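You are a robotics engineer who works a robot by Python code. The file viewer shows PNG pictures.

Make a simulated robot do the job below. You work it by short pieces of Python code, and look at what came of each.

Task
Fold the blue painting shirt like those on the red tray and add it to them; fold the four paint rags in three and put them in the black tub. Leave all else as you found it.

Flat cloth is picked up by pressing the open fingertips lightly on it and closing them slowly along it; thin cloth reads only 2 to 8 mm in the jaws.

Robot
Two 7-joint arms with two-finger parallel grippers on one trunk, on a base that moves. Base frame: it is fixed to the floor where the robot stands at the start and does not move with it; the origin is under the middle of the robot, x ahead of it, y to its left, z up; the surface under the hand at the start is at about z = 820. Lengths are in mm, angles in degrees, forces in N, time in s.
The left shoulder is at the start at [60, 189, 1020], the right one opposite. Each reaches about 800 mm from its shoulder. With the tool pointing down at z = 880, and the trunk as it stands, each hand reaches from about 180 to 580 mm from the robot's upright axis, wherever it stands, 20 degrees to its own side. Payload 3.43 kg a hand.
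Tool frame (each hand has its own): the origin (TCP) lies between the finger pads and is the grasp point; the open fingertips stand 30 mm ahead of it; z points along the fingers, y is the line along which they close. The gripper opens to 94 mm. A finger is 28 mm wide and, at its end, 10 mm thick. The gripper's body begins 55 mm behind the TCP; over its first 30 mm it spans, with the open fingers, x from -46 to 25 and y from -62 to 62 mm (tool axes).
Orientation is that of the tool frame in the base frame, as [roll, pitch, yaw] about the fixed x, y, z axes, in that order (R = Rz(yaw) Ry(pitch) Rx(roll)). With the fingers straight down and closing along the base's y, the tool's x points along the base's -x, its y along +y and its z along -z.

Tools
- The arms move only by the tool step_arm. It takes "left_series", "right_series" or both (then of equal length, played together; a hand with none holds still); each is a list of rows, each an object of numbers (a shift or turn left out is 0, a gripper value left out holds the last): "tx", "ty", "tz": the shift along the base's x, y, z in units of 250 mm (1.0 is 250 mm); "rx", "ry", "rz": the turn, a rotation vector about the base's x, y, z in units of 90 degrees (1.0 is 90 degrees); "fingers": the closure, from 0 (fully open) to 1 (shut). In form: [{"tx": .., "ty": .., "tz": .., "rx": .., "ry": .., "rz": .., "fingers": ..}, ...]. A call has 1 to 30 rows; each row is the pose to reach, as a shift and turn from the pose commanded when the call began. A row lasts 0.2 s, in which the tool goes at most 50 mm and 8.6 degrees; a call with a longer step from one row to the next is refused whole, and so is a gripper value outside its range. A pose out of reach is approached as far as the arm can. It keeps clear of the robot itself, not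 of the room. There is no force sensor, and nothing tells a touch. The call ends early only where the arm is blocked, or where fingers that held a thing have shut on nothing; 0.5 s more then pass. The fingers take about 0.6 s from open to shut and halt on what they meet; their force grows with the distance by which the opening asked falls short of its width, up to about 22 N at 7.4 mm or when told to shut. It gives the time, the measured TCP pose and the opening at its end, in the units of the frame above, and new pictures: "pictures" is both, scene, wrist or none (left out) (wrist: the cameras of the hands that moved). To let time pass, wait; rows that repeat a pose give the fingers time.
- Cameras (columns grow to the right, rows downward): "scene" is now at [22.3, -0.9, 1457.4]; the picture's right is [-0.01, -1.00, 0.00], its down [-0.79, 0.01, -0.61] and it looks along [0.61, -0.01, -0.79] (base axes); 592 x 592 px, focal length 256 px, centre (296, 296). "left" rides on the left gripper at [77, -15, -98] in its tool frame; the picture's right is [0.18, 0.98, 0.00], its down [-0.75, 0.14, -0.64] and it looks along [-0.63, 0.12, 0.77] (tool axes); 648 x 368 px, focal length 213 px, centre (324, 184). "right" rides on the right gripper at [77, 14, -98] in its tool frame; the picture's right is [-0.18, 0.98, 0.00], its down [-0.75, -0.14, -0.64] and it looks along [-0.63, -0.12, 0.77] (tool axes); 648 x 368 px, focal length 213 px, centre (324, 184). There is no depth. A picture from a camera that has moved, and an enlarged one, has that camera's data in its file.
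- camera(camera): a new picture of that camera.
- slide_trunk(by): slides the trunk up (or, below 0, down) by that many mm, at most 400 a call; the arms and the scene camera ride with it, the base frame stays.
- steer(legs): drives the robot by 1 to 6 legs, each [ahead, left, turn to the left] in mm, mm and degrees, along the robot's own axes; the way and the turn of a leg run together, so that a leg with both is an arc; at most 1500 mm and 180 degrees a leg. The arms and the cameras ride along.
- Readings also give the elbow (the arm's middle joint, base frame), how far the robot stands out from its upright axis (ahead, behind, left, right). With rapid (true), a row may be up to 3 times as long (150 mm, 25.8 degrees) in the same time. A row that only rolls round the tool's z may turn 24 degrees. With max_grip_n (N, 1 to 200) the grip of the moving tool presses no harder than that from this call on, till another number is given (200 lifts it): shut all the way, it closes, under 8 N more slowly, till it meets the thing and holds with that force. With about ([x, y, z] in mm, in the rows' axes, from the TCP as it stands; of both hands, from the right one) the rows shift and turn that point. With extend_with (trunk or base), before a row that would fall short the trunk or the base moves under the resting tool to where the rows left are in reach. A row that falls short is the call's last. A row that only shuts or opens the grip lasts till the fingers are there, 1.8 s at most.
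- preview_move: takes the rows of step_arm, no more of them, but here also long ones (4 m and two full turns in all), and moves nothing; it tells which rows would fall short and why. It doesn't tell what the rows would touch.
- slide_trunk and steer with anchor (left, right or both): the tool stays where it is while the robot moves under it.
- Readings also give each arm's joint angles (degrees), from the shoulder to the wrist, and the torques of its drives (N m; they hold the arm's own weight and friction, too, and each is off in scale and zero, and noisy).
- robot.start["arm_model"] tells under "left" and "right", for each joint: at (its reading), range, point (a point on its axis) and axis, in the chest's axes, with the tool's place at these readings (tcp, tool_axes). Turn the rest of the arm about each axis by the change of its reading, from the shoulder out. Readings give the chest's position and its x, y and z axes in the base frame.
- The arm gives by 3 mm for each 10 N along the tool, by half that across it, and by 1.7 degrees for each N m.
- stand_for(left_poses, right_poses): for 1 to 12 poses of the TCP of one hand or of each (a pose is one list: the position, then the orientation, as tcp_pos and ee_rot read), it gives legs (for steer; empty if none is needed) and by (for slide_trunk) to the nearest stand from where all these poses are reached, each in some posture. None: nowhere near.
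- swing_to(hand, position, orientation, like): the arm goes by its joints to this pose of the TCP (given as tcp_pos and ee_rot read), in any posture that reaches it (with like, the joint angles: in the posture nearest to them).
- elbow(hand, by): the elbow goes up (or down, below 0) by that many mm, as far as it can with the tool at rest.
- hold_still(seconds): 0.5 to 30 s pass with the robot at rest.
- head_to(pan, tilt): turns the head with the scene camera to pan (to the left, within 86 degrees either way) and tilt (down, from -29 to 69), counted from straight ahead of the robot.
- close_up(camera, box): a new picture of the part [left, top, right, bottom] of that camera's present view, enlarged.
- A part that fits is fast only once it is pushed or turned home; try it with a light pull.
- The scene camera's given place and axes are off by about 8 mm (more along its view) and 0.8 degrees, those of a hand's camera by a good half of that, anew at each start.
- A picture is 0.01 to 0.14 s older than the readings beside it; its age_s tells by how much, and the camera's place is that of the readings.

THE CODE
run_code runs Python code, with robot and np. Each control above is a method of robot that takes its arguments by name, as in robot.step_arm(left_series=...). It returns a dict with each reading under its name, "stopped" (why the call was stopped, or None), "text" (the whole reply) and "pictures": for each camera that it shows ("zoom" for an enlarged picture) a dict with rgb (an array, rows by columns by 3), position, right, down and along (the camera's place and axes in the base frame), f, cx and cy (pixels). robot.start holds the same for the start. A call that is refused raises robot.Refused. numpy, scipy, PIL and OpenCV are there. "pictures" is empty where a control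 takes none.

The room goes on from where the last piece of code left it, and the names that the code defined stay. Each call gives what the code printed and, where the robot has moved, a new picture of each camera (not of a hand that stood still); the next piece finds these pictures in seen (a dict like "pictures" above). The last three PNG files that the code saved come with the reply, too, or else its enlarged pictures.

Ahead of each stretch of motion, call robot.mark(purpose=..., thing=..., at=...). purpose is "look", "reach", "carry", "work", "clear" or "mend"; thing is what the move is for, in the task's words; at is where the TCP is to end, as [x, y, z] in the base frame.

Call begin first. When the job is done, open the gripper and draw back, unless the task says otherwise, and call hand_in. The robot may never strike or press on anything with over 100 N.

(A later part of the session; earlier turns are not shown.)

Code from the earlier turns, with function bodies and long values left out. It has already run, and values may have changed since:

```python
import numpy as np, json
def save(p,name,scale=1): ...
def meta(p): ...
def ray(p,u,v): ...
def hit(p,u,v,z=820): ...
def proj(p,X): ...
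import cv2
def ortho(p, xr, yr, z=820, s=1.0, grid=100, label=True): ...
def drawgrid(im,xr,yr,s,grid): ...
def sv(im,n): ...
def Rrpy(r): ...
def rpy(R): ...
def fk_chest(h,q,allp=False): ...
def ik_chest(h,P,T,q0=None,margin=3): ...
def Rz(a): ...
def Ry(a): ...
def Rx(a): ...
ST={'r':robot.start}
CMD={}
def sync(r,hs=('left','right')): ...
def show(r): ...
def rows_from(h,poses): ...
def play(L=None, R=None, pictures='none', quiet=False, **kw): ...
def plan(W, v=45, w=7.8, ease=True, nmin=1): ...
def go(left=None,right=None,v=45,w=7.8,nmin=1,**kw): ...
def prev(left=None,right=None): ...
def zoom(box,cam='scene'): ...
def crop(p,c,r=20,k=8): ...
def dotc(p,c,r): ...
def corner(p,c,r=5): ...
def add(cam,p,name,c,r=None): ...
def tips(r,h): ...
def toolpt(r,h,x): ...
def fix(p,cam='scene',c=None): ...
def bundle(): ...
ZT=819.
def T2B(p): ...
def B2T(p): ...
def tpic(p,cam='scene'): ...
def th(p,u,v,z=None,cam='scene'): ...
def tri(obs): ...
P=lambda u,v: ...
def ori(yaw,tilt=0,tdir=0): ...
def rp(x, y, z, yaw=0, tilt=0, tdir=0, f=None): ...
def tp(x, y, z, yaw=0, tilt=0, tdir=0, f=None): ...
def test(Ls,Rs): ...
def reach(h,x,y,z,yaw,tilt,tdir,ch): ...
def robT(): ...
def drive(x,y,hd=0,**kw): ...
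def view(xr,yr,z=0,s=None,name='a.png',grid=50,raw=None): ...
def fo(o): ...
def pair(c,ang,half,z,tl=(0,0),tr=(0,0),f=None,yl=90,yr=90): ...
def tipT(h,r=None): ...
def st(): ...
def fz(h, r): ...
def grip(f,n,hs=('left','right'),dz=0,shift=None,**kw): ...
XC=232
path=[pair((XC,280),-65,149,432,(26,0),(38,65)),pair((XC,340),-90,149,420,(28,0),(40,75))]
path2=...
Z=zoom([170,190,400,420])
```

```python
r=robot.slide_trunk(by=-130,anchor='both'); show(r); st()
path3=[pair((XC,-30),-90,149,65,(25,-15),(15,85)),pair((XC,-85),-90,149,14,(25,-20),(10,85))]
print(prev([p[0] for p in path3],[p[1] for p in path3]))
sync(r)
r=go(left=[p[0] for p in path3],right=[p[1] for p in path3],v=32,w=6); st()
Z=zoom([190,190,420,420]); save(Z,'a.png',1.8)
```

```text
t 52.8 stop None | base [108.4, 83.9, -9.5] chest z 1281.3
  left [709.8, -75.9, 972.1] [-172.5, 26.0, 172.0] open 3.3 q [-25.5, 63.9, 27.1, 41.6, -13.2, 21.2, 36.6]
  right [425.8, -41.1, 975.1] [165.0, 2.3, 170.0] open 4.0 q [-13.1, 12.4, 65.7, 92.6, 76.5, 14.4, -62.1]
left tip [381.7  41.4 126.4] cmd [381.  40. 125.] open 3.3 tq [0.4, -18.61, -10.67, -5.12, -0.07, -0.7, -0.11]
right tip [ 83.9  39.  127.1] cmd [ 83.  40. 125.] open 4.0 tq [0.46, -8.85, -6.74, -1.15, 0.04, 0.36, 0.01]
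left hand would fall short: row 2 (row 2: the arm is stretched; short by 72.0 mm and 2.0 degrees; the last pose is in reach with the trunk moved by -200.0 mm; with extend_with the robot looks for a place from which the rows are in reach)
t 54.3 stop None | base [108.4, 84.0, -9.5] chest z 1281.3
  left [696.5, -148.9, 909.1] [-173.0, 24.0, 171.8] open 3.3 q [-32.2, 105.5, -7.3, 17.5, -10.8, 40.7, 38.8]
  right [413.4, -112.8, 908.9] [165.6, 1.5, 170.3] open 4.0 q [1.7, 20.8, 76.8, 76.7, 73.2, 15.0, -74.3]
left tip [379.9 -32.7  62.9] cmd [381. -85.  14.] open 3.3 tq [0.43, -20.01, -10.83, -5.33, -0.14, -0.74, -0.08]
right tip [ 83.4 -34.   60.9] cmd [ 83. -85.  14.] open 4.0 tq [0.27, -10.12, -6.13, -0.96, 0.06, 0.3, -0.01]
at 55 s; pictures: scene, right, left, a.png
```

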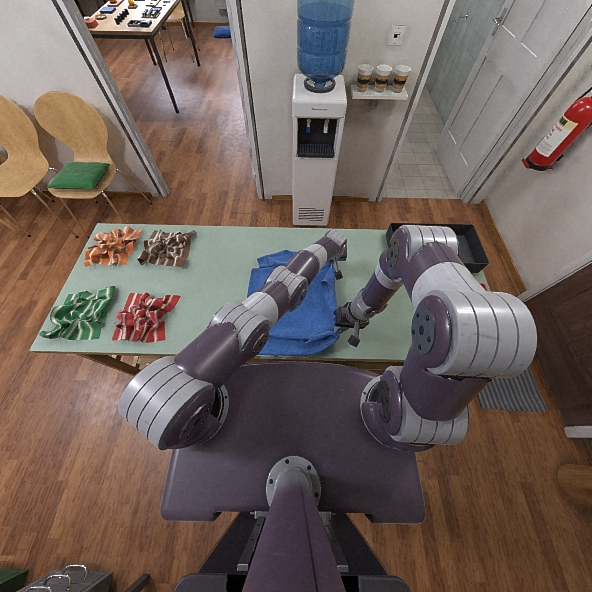

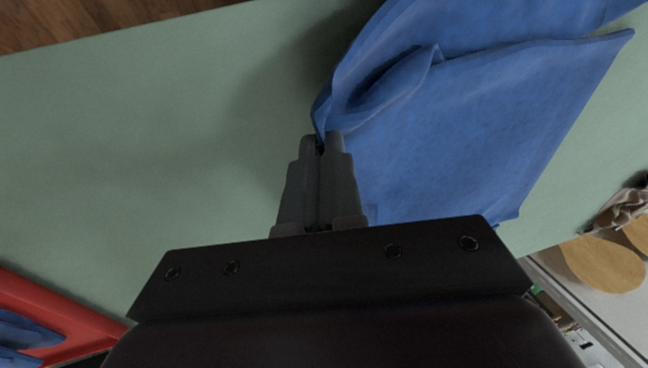

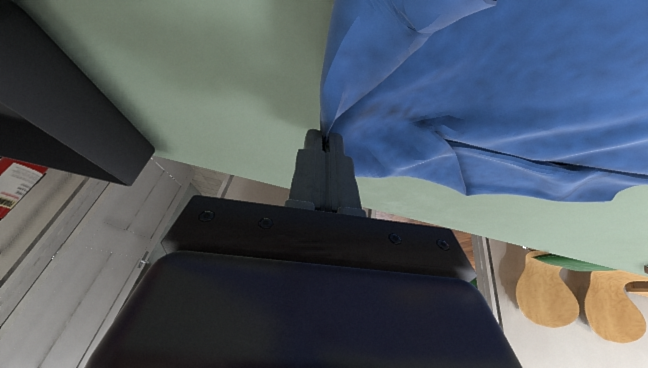

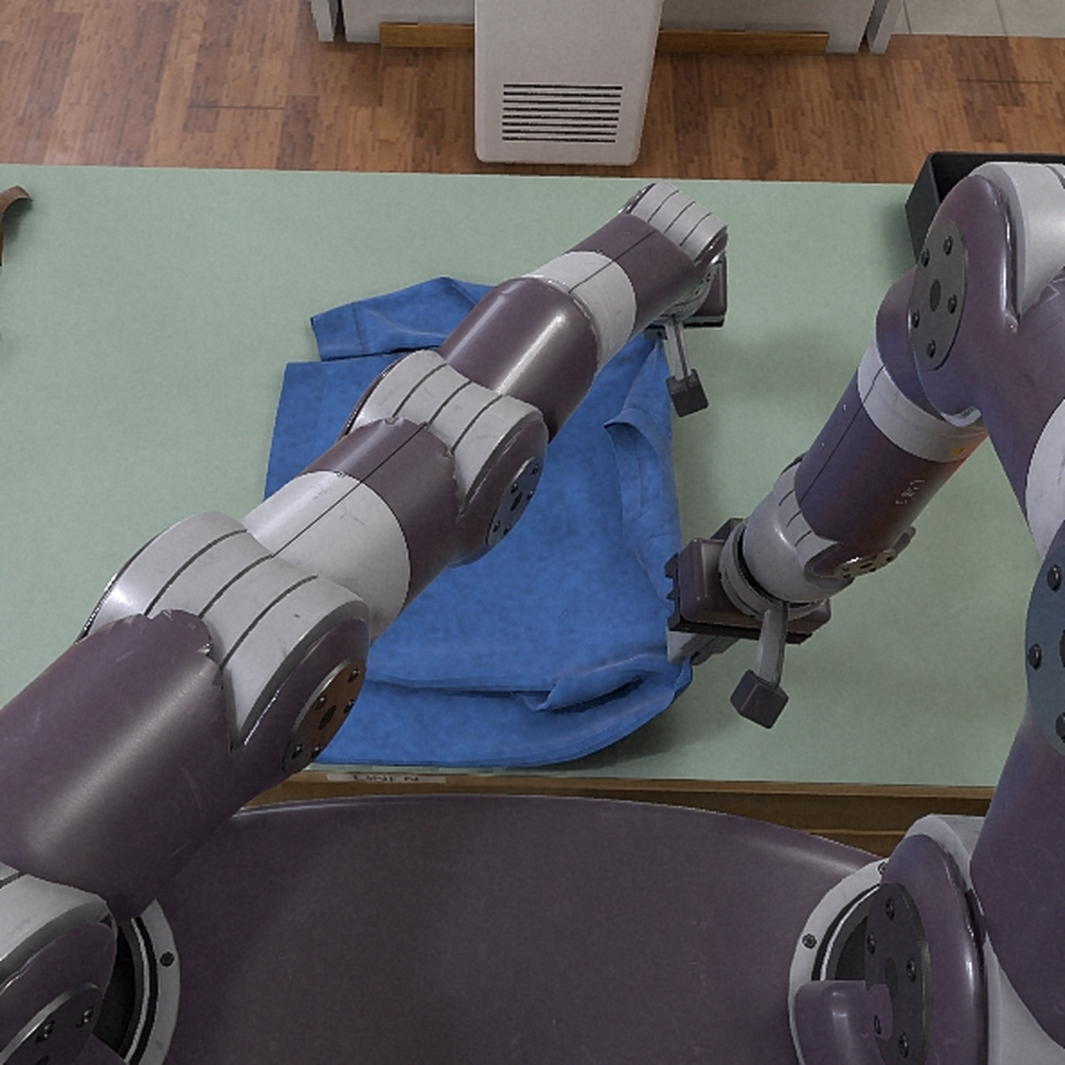

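```python
print(ST['r']['text'])
sync(ST['r'])
_play=play
def play(L=None,R=None,pictures='none',quiet=False,**kw):
    n=len(L if L is not None else R); r=None
    nch=int(np.ceil(n/30)); cuts=np.linspace(0,n,nch+1).round().astype(int)
    for a,b in zip(cuts[:-1],cuts[1:]):
        args={}
        if L is not None: args['left_series']=rows_from('left',L[a:b])
        if R is not None: args['right_series']=rows_from('right',R[a:b])
        if b==n and pictures!='none': args['pictures']=pictures
        r=robot.step_arm(**args,**kw); ST['r']=r; bad=bool(r['stopped'])
        for h,S in (('left',L),('right',R)):
            if S is not None:
                f=[s[2] for s in S[:b] if s[2] is not None]
                CMD[h]=[np.array(S[b-1][0],float),S[b-1][1],f[-1] if f else CMD[h][2]]
                if np.linalg.norm(CMD[h][0]-r[h+'_tcp_pos'])>14: bad=True
        if bad:
            print('SHORT/STOPPED',r['text']); sync(r,[h for h,S in (('left',L),('right',R)) if S is not None]); raise RuntimeError('short')
    if not quiet: show(r)
    return r
def go(left=None,right=None,v=45,w=7.8,nmin=1,check=True,**kw):
    W={}
    if left is not None: W['left']=left
    if right is not None: W['right']=right
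    D=plan(W,v,w,nmin=nmin)
    if check:
        n=len(next(iter(D.values()))); idx=np.unique(np.linspace(0,n-1,min(n,30)).round().astype(int))
        t=prev(*[[D[h][i] for i in idx] if h in D else None for h in('left','right')])
        if 'every row is in reach' not in t: raise RuntimeError('preview: n=%d '%n+t)
    return play(D.get('left'),D.get('right'),**kw)
```

```text
time_s: 54.3
left_tcp_pos: [696.5, -148.9, 909.1]
left_ee_rot: [-173.0, 24.0, 171.8]
left_opening: 3.3
left_joint angles: [-32.2, 105.5, -7.3, 17.5, -10.8, 40.7, 38.8]
left_joint torques: [0.43, -20.01, -10.83, -5.33, -0.14, -0.74, -0.08]
left_elbow: [422.9, 60.9, 1182.1]
left hand out of reach, approached as far as the arm can: row 4 (row 4: the arm is stretched; short by 3.0 mm and 0.0 degrees)
right_tcp_pos: [413.4, -112.8, 908.9]
right_ee_rot: [165.6, 1.5, 170.3]
right_opening: 4.0
right_joint angles: [1.7, 20.8, 76.8, 76.7, 73.2, 15.0, -74.3]
right_joint torques: [0.27, -10.12, -6.13, -0.96, 0.06, 0.3, -0.01]
right_elbow: [337.9, -148.9, 1374.1]
left joints allow a turn about the tool's z of: [210.0, -10.0]
right joints allow a turn about the tool's z of: [310.0, -120.0]
trunk travel left (down, up): [-854.0, 136.0]
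robot x, y, heading: [108.4, 84.0, -9.5]
stands out: [640.0, 260.0, 280.0, 260.0]
chest position: [107.1, 86.8, 1281.3]
chest axes: [[0.9861, -0.166, -0.002], [0.166, 0.9861, 0.0007], [0.0018, -0.0011, 1.0]]
head pan, tilt: [-0.1, 60.0]
at 55 s; pictures: none, as the robot has not moved
```

```python
CMD['left'][2]=1.0;CMD['right'][2]=1.0
path3=[pair((XC,-62),-90,149,38,(25,-10),(25,85)),pair((XC,-85),-90,149,16,(27,5),(35,85))]
print(prev([p[0] for p in path3],[p[1] for p in path3]))
print(robot.stand_for(left_poses=[list(p[0][0])+list(rpy(p[0][1])) for p in path3],right_poses=[list(p[1][0])+list(rpy(p[1][1])) for p in path3])['text'])
for ch in (1050,1100,1150,1200):
    print(ch,[round(reach('left',632,-186,835,0,t,td,ch)[0]) for t,td in ((25,-20),(27,5),(35,5),(35,-20),(40,20))])
```

```text
left hand would fall short: row 1, 2 (row 1: the arm is stretched; short by 39.0 mm and 2.0 degrees; no clear posture reaches the last pose from here; it does with the base 100.0 mm ahead and 0.0 to the left and the trunk moved by -150.0; with extend_with the robot looks for a place from which the rows are in reach)
legs: [[75.0, -150.0, 0.0]]
by: -300.0
1050 [0, 12, 0, 0, 18]
1100 [0, 11, 0, 0, 17]
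1150 [2, 15, 2, 0, 21]
1200 [11, 23, 12, 0, 30]
at 55 s; pictures: scene
```

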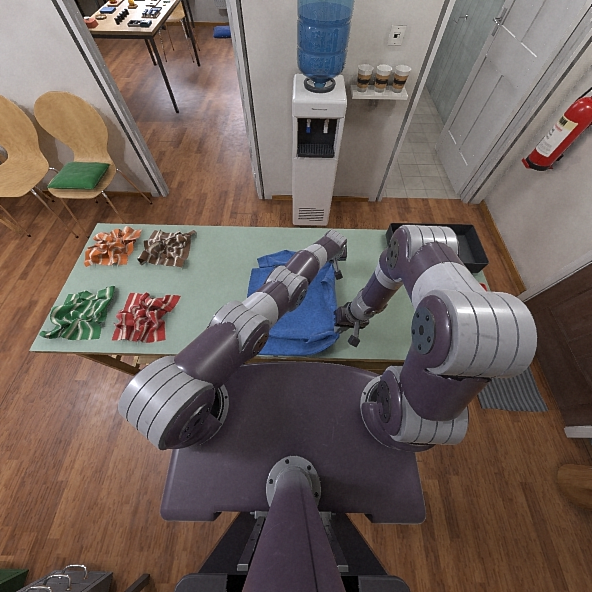

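```python
path3=[pair((XC,-58),-90,149,38,(28,-15),(25,85)),pair((XC,-78),-90,149,16,(30,-15),(32,85))]
r=go(left=[p[0] for p in path3],right=[p[1] for p in path3],v=25,w=6,check=False,extend_with='trunk'); print(r['text']); st()
Z=zoom([190,190,420,420]); save(Z,'a.png',1.8)
```

```text
SHORT/STOPPED time_s: 55.8
left_tcp_pos: [695.3, -150.1, 907.4]
left_ee_rot: [-172.9, 24.1, 171.8]
left_opening: 3.3
left_joint angles: [-32.4, 107.4, -10.3, 18.4, -10.9, 40.7, 39.0]
left_joint torques: [0.43, -19.84, -10.79, -5.68, -0.08, -0.68, -0.11]
left_elbow: [422.1, 61.1, 1180.0]
left hand out of reach, approached as far as the arm can: row 1 (row 1: the arm is stretched; short by 6.0 mm and 0.0 degrees)
right_tcp_pos: [412.3, -119.9, 904.2]
right_ee_rot: [163.0, 1.5, 170.3]
right_opening: 4.0
right_joint angles: [5.1, 22.0, 78.0, 74.3, 72.4, 17.9, -76.7]
right_joint torques: [0.14, -10.01, -5.73, -0.71, 0.08, 0.32, -0.01]
right_elbow: [336.0, -161.0, 1367.0]
left joints allow a turn about the tool's z of: [210.0, -10.0]
right joints allow a turn about the tool's z of: [310.0, -110.0]
moved under the tool (ahead, left, up): [0.0, 0.0, 0.0]
trunk travel left (down, up): [-854.0, 136.0]
robot x, y, heading: [108.4, 83.9, -9.5]
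stands out: [640.0, 260.0, 280.0, 270.0]
chest position: [107.2, 86.6, 1281.3]
chest axes: [[0.9861, -0.166, -0.0021], [0.166, 0.9861, 0.0008], [0.0019, -0.0011, 1.0]]
head pan, tilt: [-0.1, 60.0]
Traceback (most recent call last):
  File "code26", line 3, in <module>
    r=go(left=[p[0] for p in path3],right=[p[1] for p in path3],v=25,w=6,check=False,extend_with='trunk'); print(r['text']); st()
  File "code24", line 32, in go
    return play(D.get('left'),D.get('right'),**kw)
  File "code24", line 20, in play
    print('SHORT/STOPPED',r['text']); sync(r,[h for h,S in (('left',L),('right',R)) if S is not None]); raise RuntimeError('short')
                                                                                                        ^^^^^^^^^^^^^^^^^^^^^^^^^^^
RuntimeError: short
at 56 s; pictures: scene, right
```

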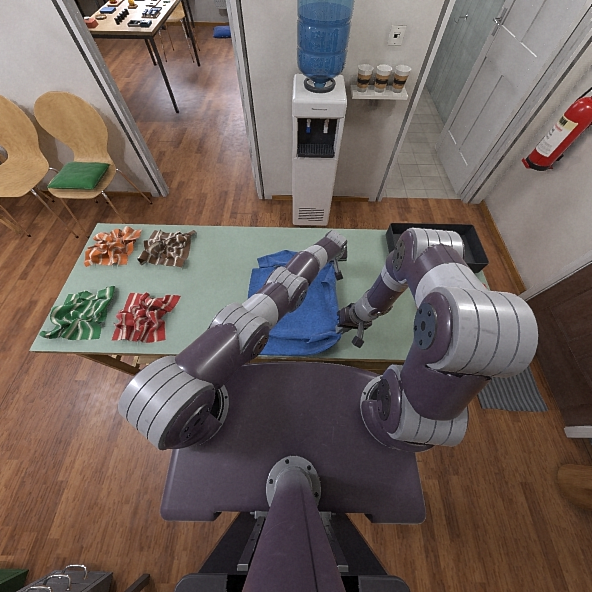

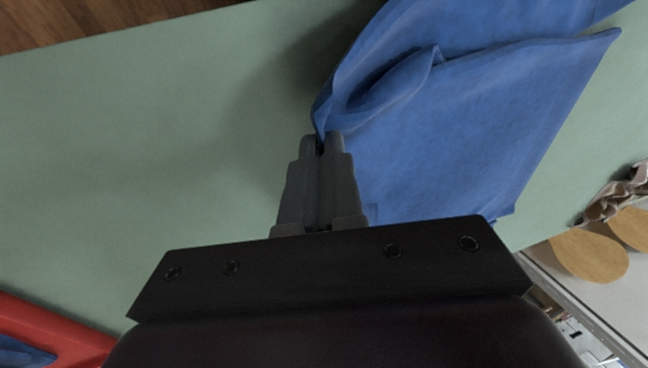

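```python
r=robot.slide_trunk(by=-36); sync(r); show(r); st()
for y,t in ((-75,38),(-68,36),(-62,36),(-55,34)):
    p=pair((XC,y),-90,149,20,(t,-22),(32,85)); tx=prev([p[0]],[p[1]]); print(y,t,tx)
    if 'every' in tx: break
r=go(left=[p[0]],right=[p[1]],v=20,w=5); st()
Z=zoom([190,190,420,420]); save(Z,'a.png',1.8)
```

```text
t 57.4 stop None | base [108.4, 83.9, -9.5] chest z 1245.5
  left [695.2, -150.4, 871.5] [-172.9, 24.1, 171.8] open 3.3 q [-32.4, 107.8, -11.0, 18.7, -10.9, 40.7, 39.0]
  right [411.0, -120.0, 868.3] [163.0, 1.5, 170.3] open 4.0 q [5.2, 22.4, 77.4, 74.9, 73.2, 17.8, -77.6]
left tip [379.  -34.4  25.3] cmd [379.  -34.4  25.3] open 3.3 tq [0.49, -18.93, -10.82, -5.42, -0.12, -0.65, -0.12]
right tip [ 82.2 -40.2  20.6] cmd [ 82.2 -40.2  20.6] open 4.0 tq [0.49, -9.48, -5.55, -1.18, 0.14, 0.37, -0.06]
-75 38 every row is in reach
t 59.3 stop None | base [108.3, 83.9, -9.5] chest z 1245.5
  left [686.0, -186.6, 862.9] [-163.6, 34.9, 175.4] open 3.3 q [-35.5, 96.1, 2.6, 30.8, -32.4, 15.3, 64.0]
  right [404.7, -160.2, 864.6] [148.3, 2.8, 169.4] open 4.0 q [23.1, 30.9, 75.0, 68.1, 64.0, 34.0, -85.3]
left tip [380.9 -75.2  20.3] cmd [381. -75.  20.] open 3.3 tq [0.39, -19.05, -10.58, -5.16, -0.05, -0.78, -0.09]
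right tip [ 83.5 -73.9  20.1] cmd [ 83. -75.  20.] open 4.0 tq [0.1, -10.4, -5.2, -0.68, 0.04, 0.68, -0.04]
at 59 s; pictures: scene, right, left, a.png
```

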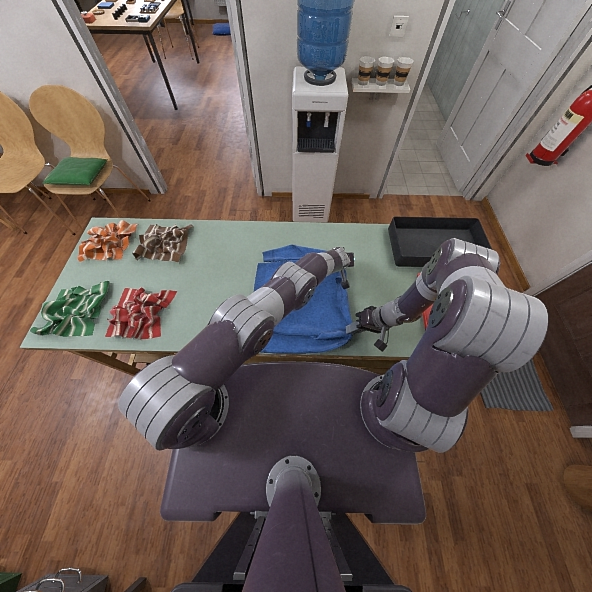

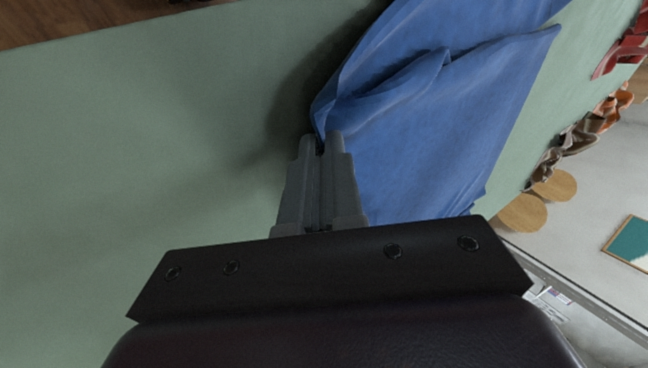

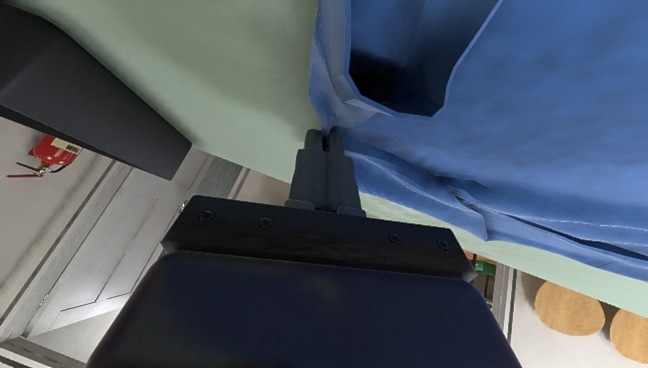

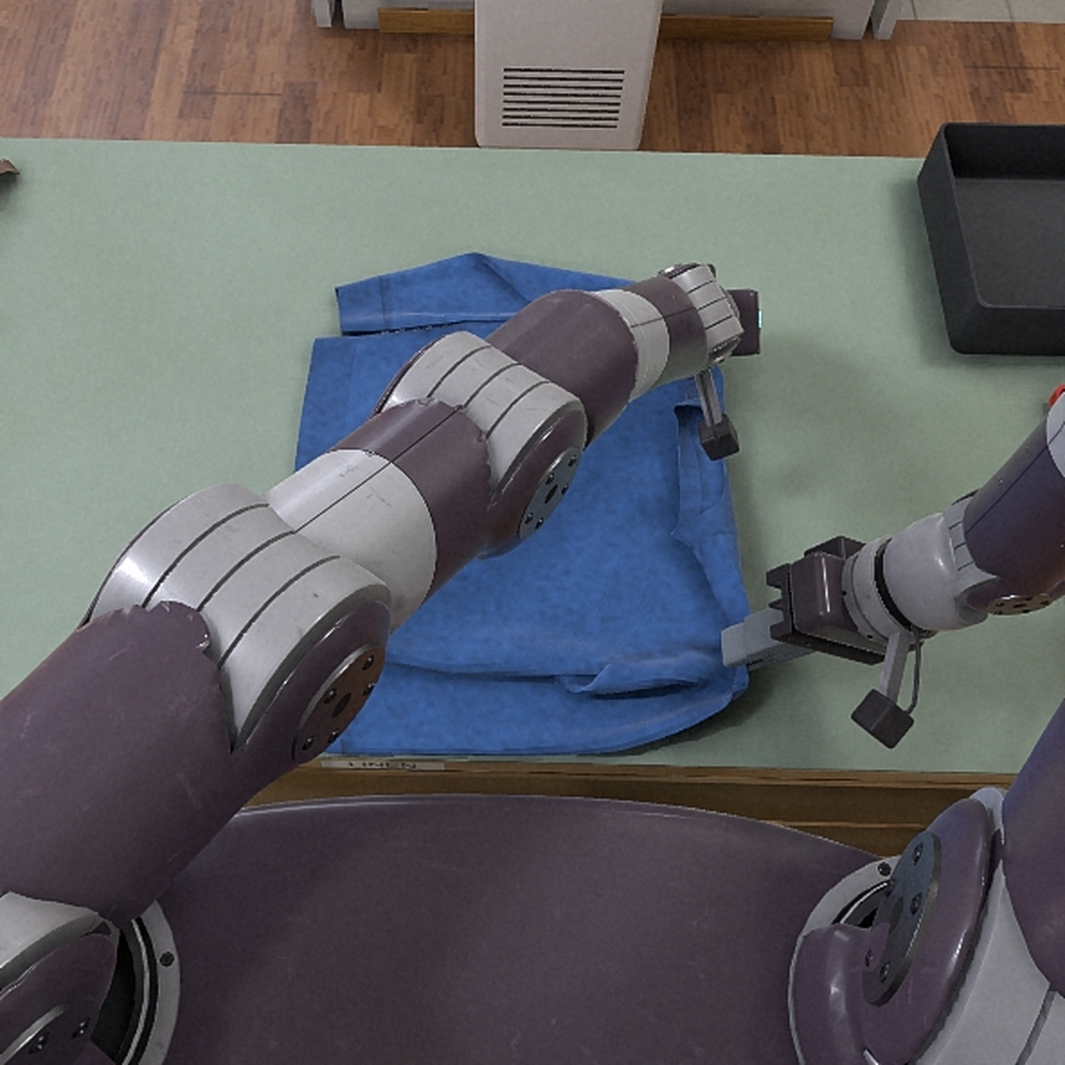

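```python
robot.mark(purpose='clear',thing='blue painting shirt',at=T2B([120,420,ZT+220]).tolist())
r=go(left=[tp(381,-76,22,0,38,-22,f=fo(36))],right=[tp(83,-77,22,0,32,85,f=fo(36))],nmin=3,quiet=True)
r=go(left=[tp(375,-75,70,0,36,-22),tp(330,60,170,0,20,-15),tp(130,430,200,-40,0,0,f=fo(60))],right=[tp(83,-100,70,0,28,85),tp(85,-170,150,10,10,85),tp(90,-230,200,40,0,0,f=fo(60))])
Z=view((-30,520),(-180,420),z=3,raw='b.png')
```

```text
t 66.0 stop None | base [108.4, 83.9, -9.5] chest z 1249.2
  left [538.7, 344.5, 1048.8] [-179.7, 0.3, 130.3] open 58.7 q [23.0, 24.0, 20.9, 108.9, 1.0, 26.1, -64.0]
  right [390.0, -298.3, 1049.0] [179.9, 0.2, -149.9] open 60.1 q [27.2, 2.7, 51.3, 96.8, 0.5, 29.3, -67.3]
at 66 s; pictures: scene, right, left, a.png, b.png
```

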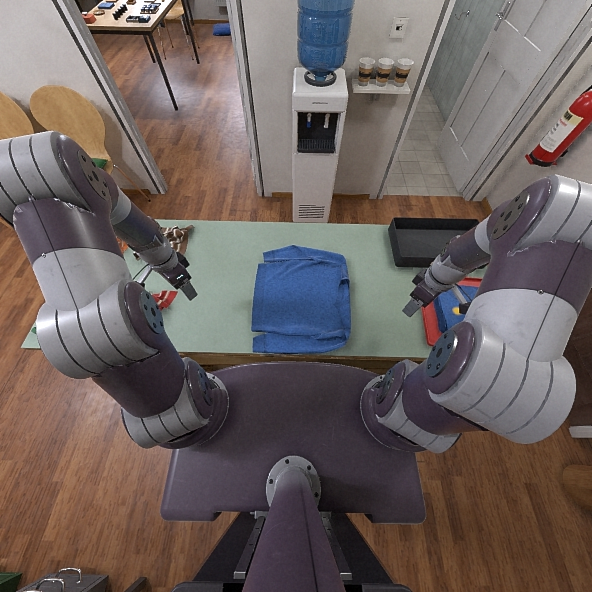

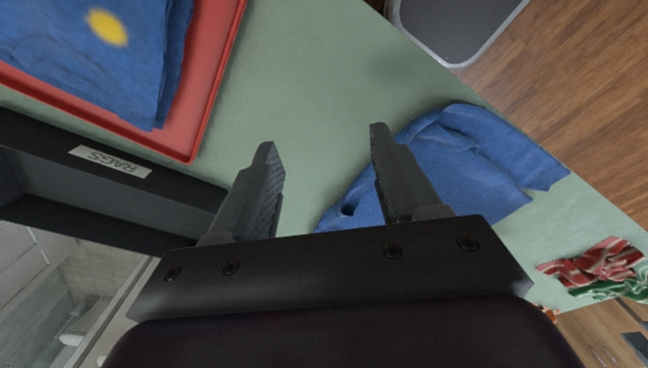

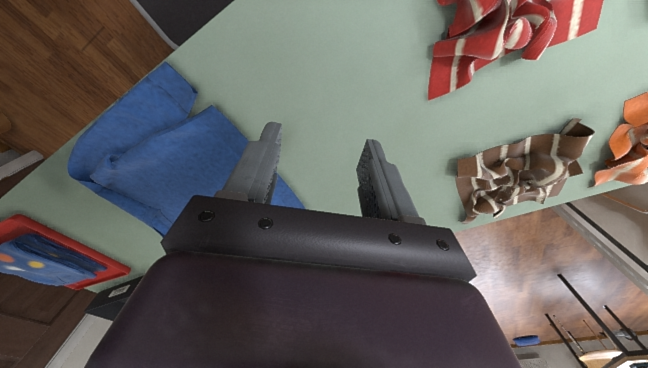

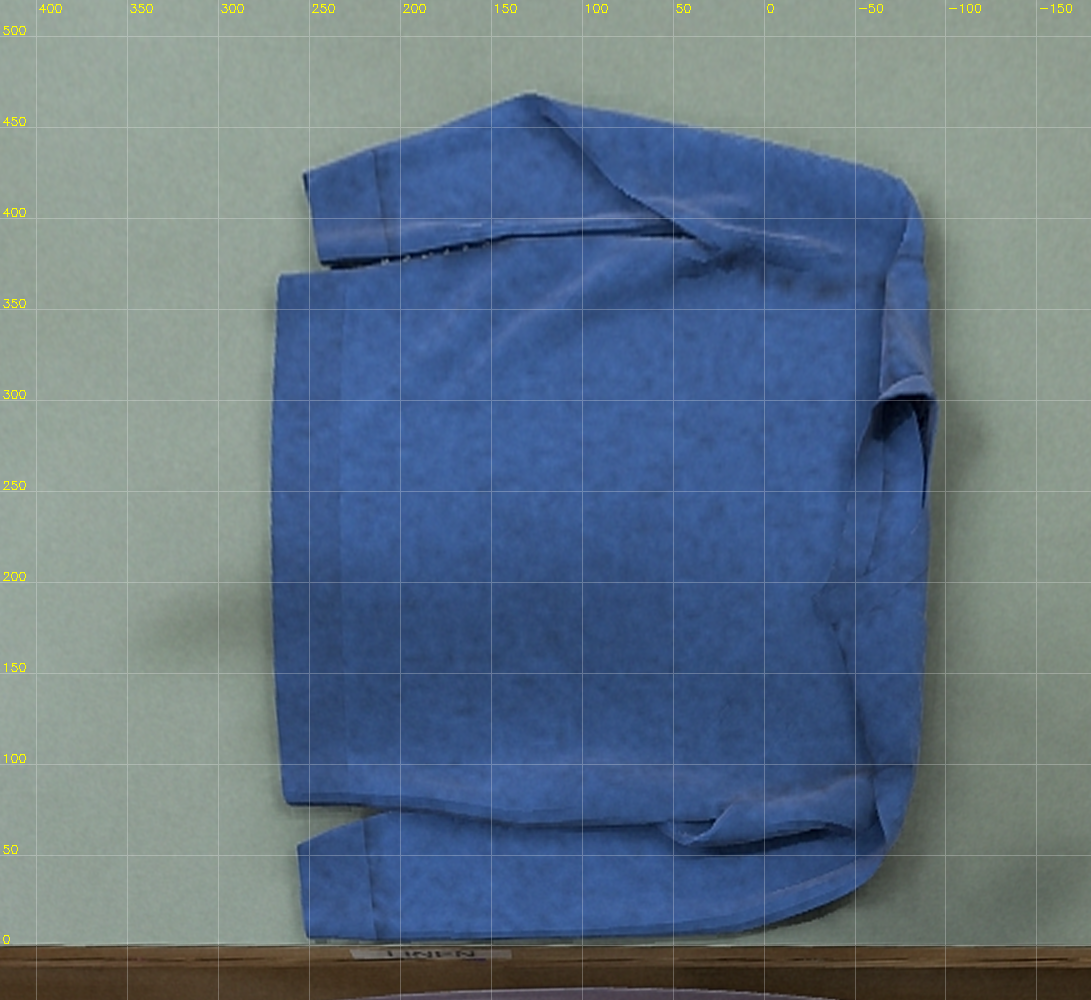

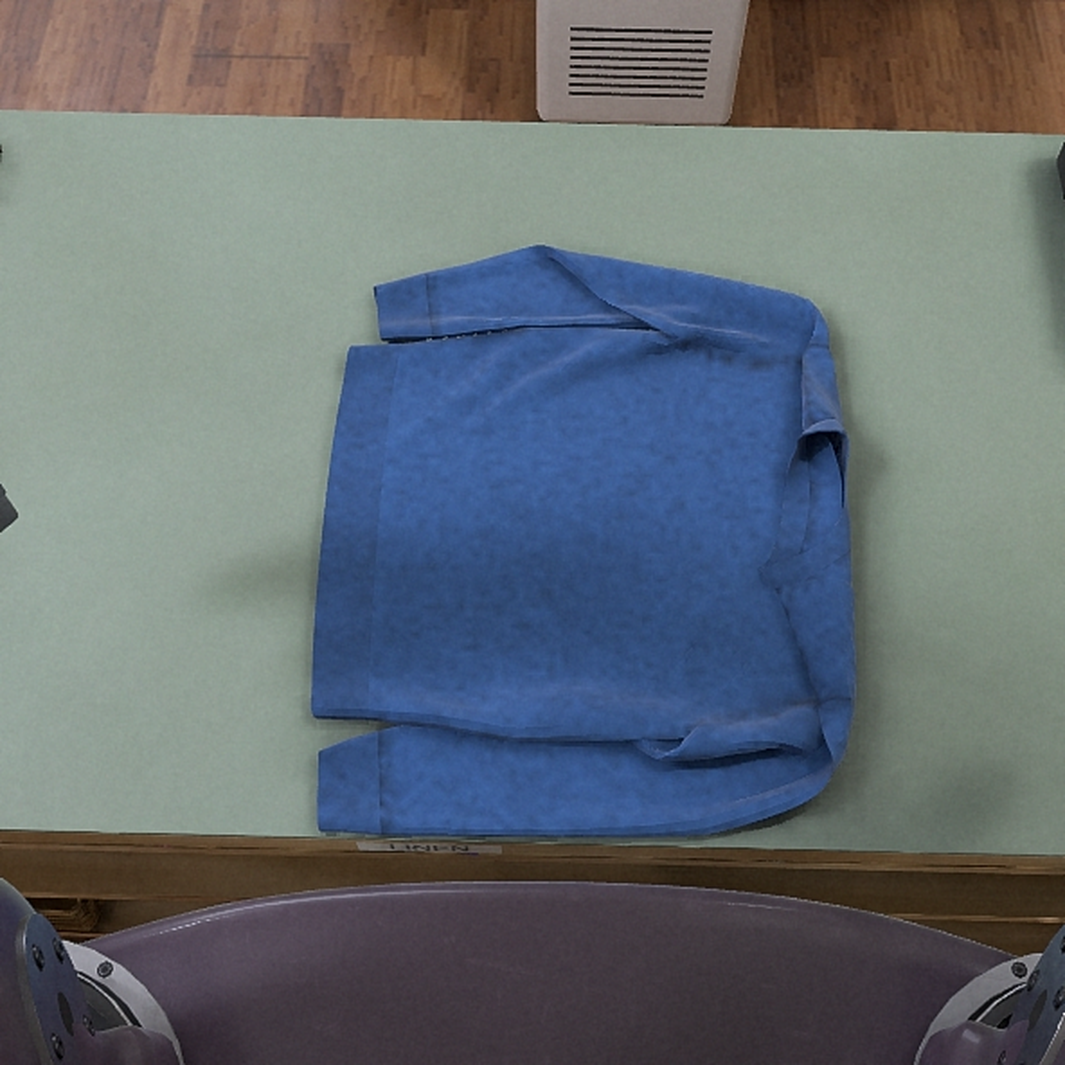

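```python
Za=zoom([305,250,375,350]); save(Za,'a.png',1.7)
Zb=zoom([290,90,520,230],'right'); save(Zb,'b.png',1.8)
Zc=zoom([50,60,270,240],'left'); save(Zc,'c.png',1.8)
print(Za['rgb'].shape,Zb['rgb'].shape,Zc['rgb'].shape)
```

```text
(592, 592, 3) (368, 648, 3) (368, 648, 3)
at 66 s; pictures: a.png, b.png, c.png
```

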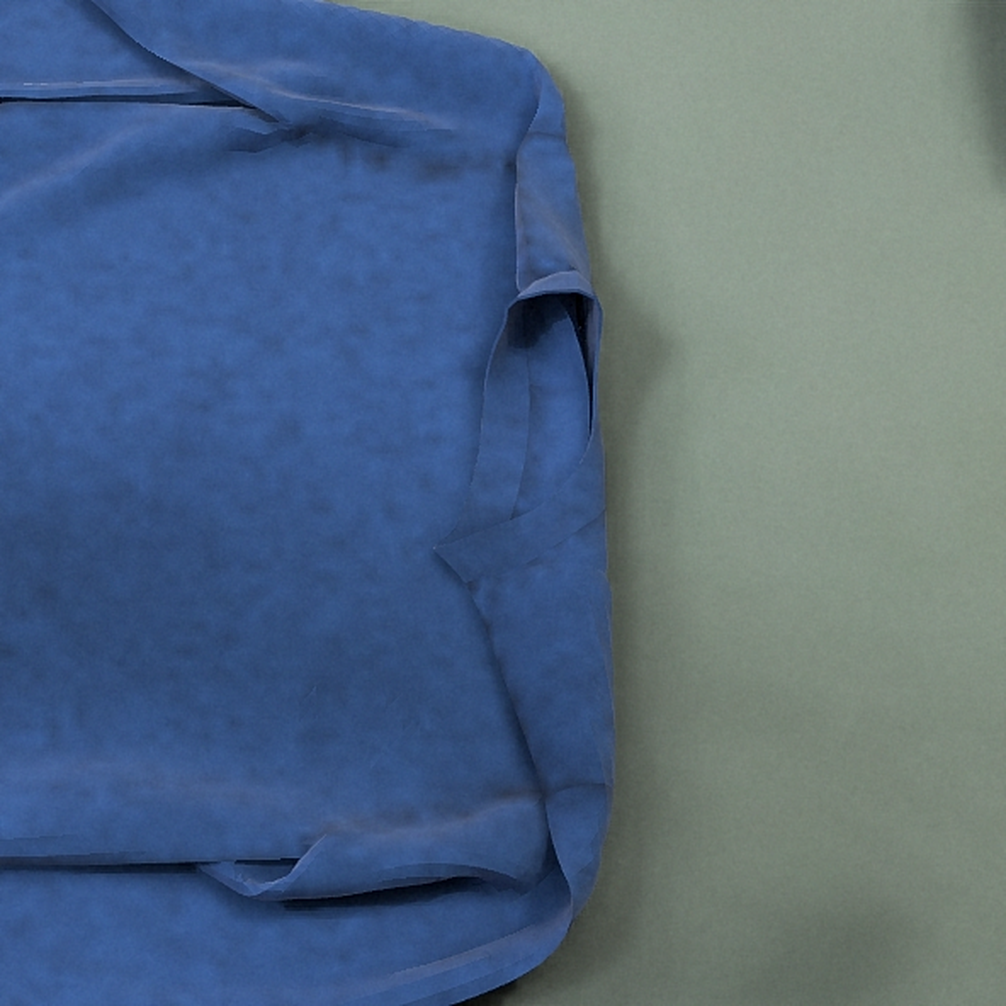

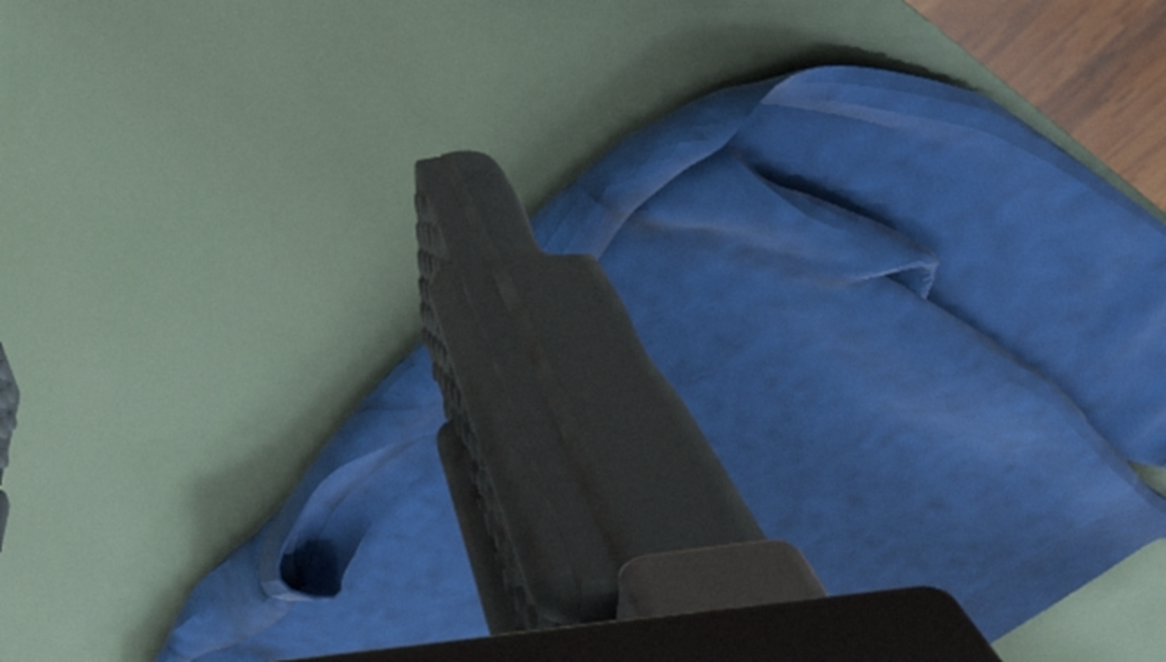

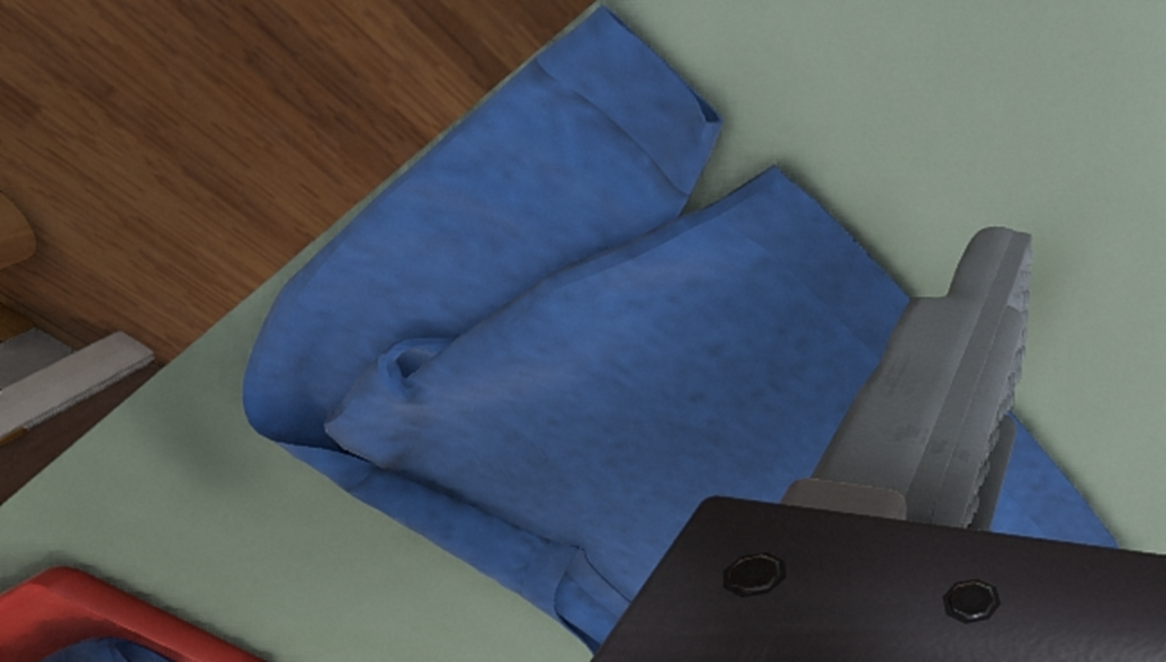

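```python
robot.mark(purpose='mend',thing='blue painting shirt',at=T2B([215,-175,ZT+40]).tolist())
r=robot.slide_trunk(by=-105); sync(r); show(r)
r=go(left=[tp(200,250,70,-75,f=fo(80)),tp(225,170,30,-90),tp(225,165,4,-90)],right=[tp(180,-100,95,75,f=fo(85)),tp(212,5,45,90),tp(212,12,9,90)],quiet=True); st()
r=go(right=[tp(212,-60,8,90),tp(212,-175,8,90),tp(205,-195,50,90)],v=28); st()
Z=zoom([230,220,400,390]); save(Z,'a.png',1.8)
```

```text
t 68.4 stop None | base [108.4, 83.9, -9.5] chest z 1143.8
  left [538.5, 344.2, 944.7] [-179.7, 0.3, 130.3] open 58.7 q [23.0, 23.5, 21.7, 108.4, 0.9, 26.4, -63.9]
  right [389.4, -298.1, 944.9] [179.9, 0.2, -149.9] open 60.1 q [27.2, 3.1, 50.2, 97.6, 0.5, 29.0, -67.3]
left tip [225.8 164.9   5.5] cmd [225. 165.   4.] open 78.2 tq [0.52, -13.23, -7.0, -2.14, 0.03, 0.01, -0.12]
right tip [212.2  11.4   8.4] cmd [212.  12.   9.] open 85.1 tq [0.15, -13.58, -8.34, -3.52, 0.08, 0.02, -0.04]
t 75.3 stop None | base [108.4, 83.9, -9.5] chest z 1144.1
  left [589.4, 66.3, 854.5] [179.9, -0.1, 80.1] open 79.9 q [-17.2, 47.8, 19.5, 83.7, -0.2, 28.8, -73.0]
  right [508.1, -286.3, 898.0] [-179.8, 0.1, -99.9] open 85.1 q [15.8, 27.0, 42.5, 76.5, 0.2, 33.7, -105.7]
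left tip [225.9 164.8   5.5] cmd [225. 165.   4.] open 79.9 tq [0.31, -13.56, -7.5, -2.69, 0.03, -0.26, -0.1]
right tip [ 205.3 -196.5   49. ] cmd [ 205. -195.   50.] open 85.1 tq [-0.09, -12.71, -8.66, -3.63, 0.04, 0.06, -0.02]
at 75 s; pictures: scene, right, left, a.png
```

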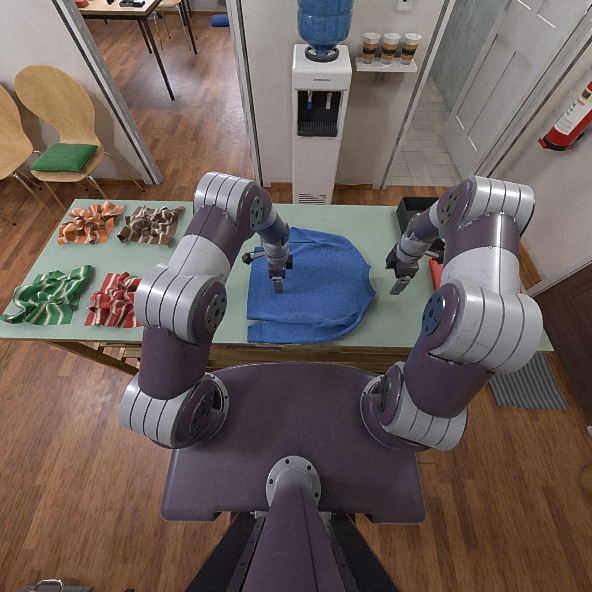

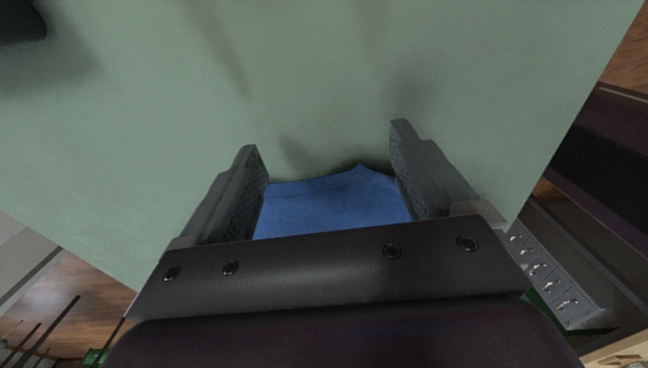

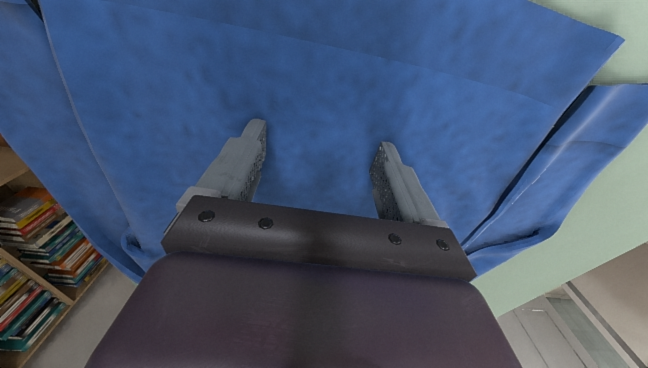

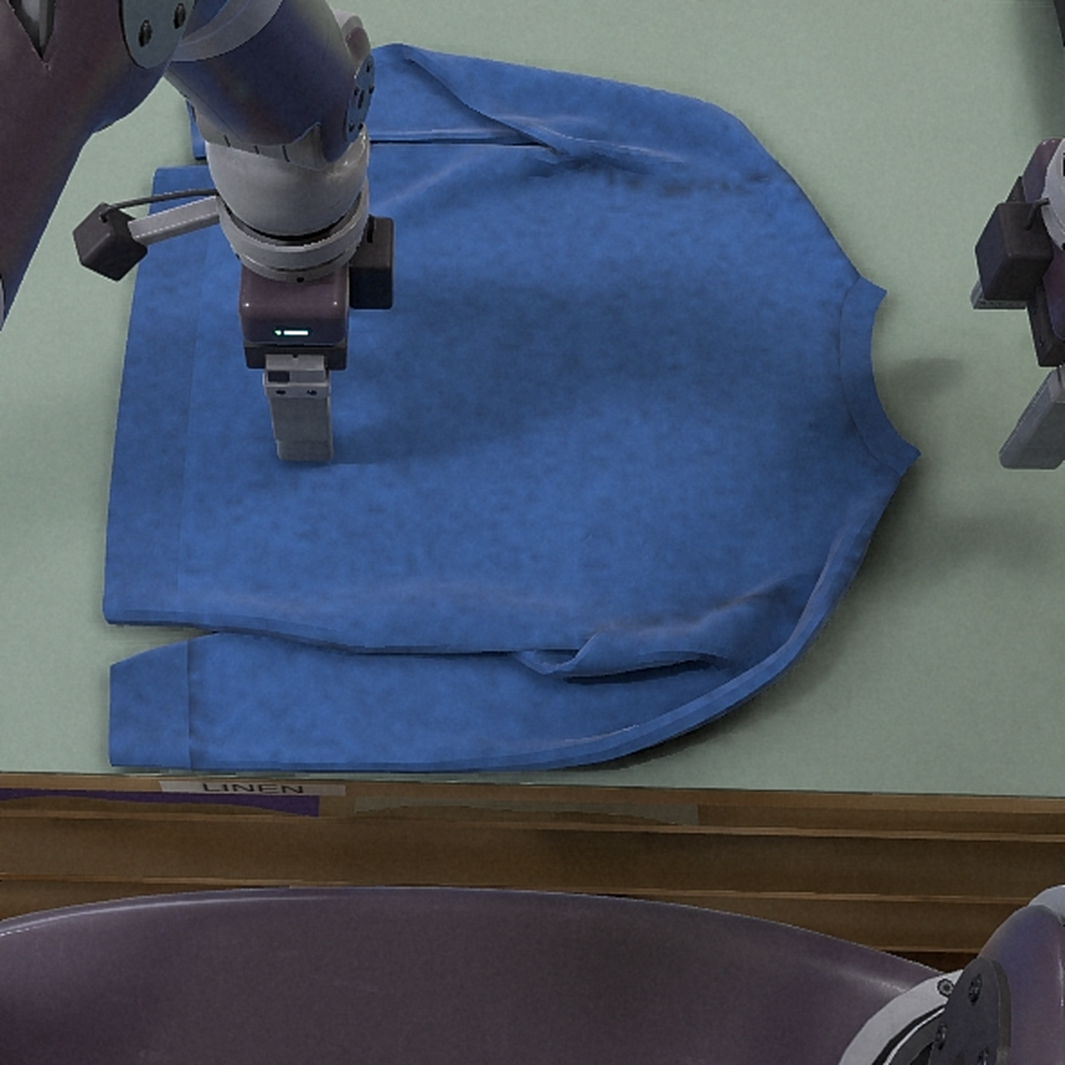

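```python
Z=view((-30,520),(-220,330),z=4)
```

```text
at 75 s; pictures: a.png
```

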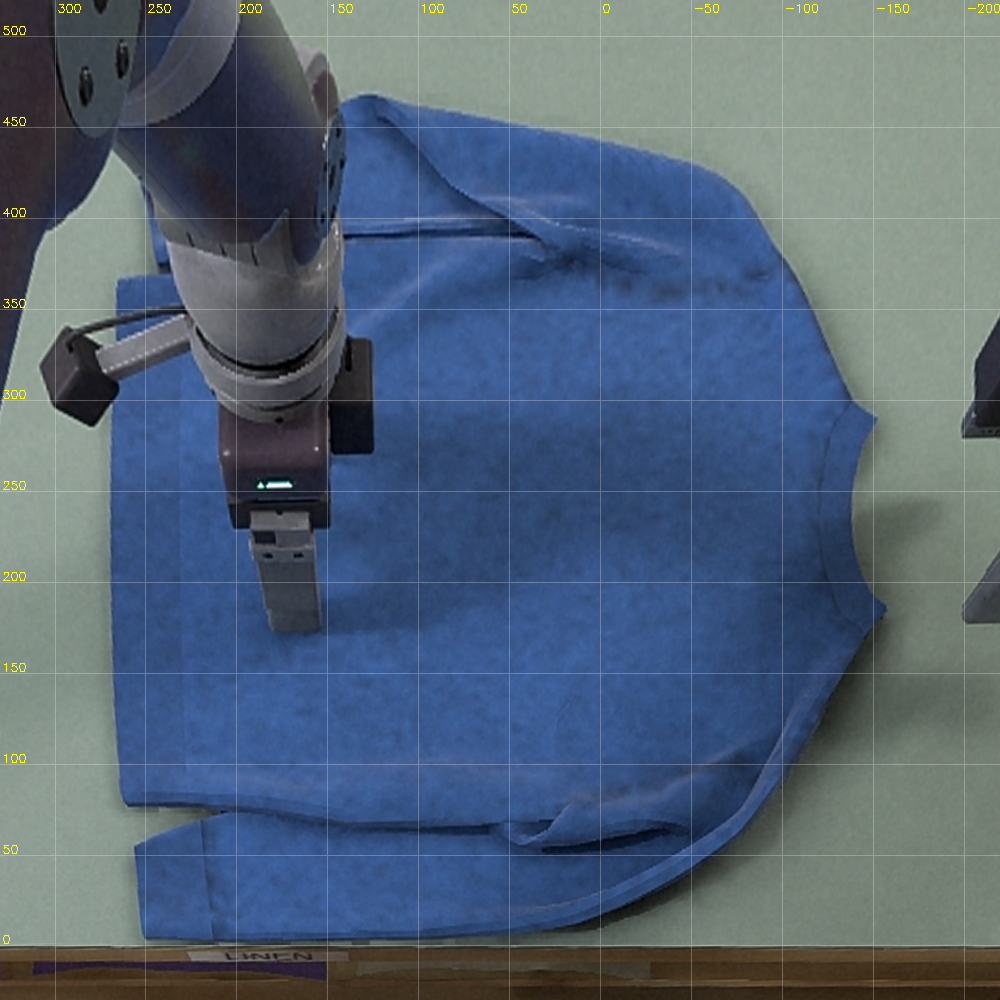

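```python
robot.mark(purpose='reach',thing='blue painting shirt',at=T2B([92,249,ZT+35]).tolist())
r=go(left=[tp(215,175,45,-90),tp(105,240,45,-90,f=fo(33)),tp(92,249,14,-90)],right=[tp(150,-160,75,95),tp(62,-62,65,110,f=fo(62)),tp(57,-57,32,110)]); st()
def wview(h,c,w=70,z=3,name=None,s=4):
    p=robot.camera(camera=h)['pictures'][h]
    q=tpic(p,h); im=ortho(q,(c[0]-w,c[0]+w),(c[1]-w,c[1]+w),z=ZT+z,s=s,grid=25)
    # footprint of the finger tips
    r=ST['r']; o=r[h+'_opening']/2
    for sg in(1,-1):
        pts=[B2T(toolpt(r,h,(x,sg*y,30))) for x,y in((-14,o),(14,o),(14,o+10),(-14,o+10))]
        pp=np.array([[(c[1]+w-P[1])*s,(c[0]+w-P[0])*s] for P in pts]).round().astype(np.int32)
        cv2.polylines(im,[pp],True,(255,60,60),1)
    if name: sv(im,name)
    return im
def wboth(zl=3,zr=3,w=70,name='a.png'):
    sv(np.hstack([wview('left',tipT('left'),w,zl,s=290/w),wview('right',tipT('right'),w,zr,s=290/w)][::1]) if True else None,name)
def wboth(zl=3,zr=3,w=70,name='a.png'):
    A=[wview(h,tipT(h).round(),w,z,s=290/w) for h,z in(('left',zl),('right',zr))]
    m=min(a.shape[0] for a in A); sv(np.hstack([a[:m] for a in A]),name)
wboth(3,10)
```

```text
t 78.0 stop None | base [108.3, 84.0, -9.5] chest z 1144.4
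  left [471.7, 172.2, 862.4] [179.9, 0.0, 80.5] open 33.3 q [-9.0, 26.8, 34.0, 113.2, -0.5, 5.9, -80.5]
  right [385.3, -124.3, 879.7] [-180.0, -0.1, -79.8] open 62.4 q [-6.0, 3.9, 58.8, 106.6, -0.5, 10.6, -103.4]
left tip [ 92.1 249.3  13.4] cmd [ 92. 249.  14.] open 33.3 tq [0.41, -10.61, -6.8, -1.4, 0.04, -0.02, -0.09]
right tip [ 56.9 -57.6  30.7] cmd [ 57. -57.  32.] open 62.4 tq [0.28, -7.75, -6.54, -1.72, 0.05, 0.01, -0.06]
at 78 s; pictures: scene, right, left, a.png
```

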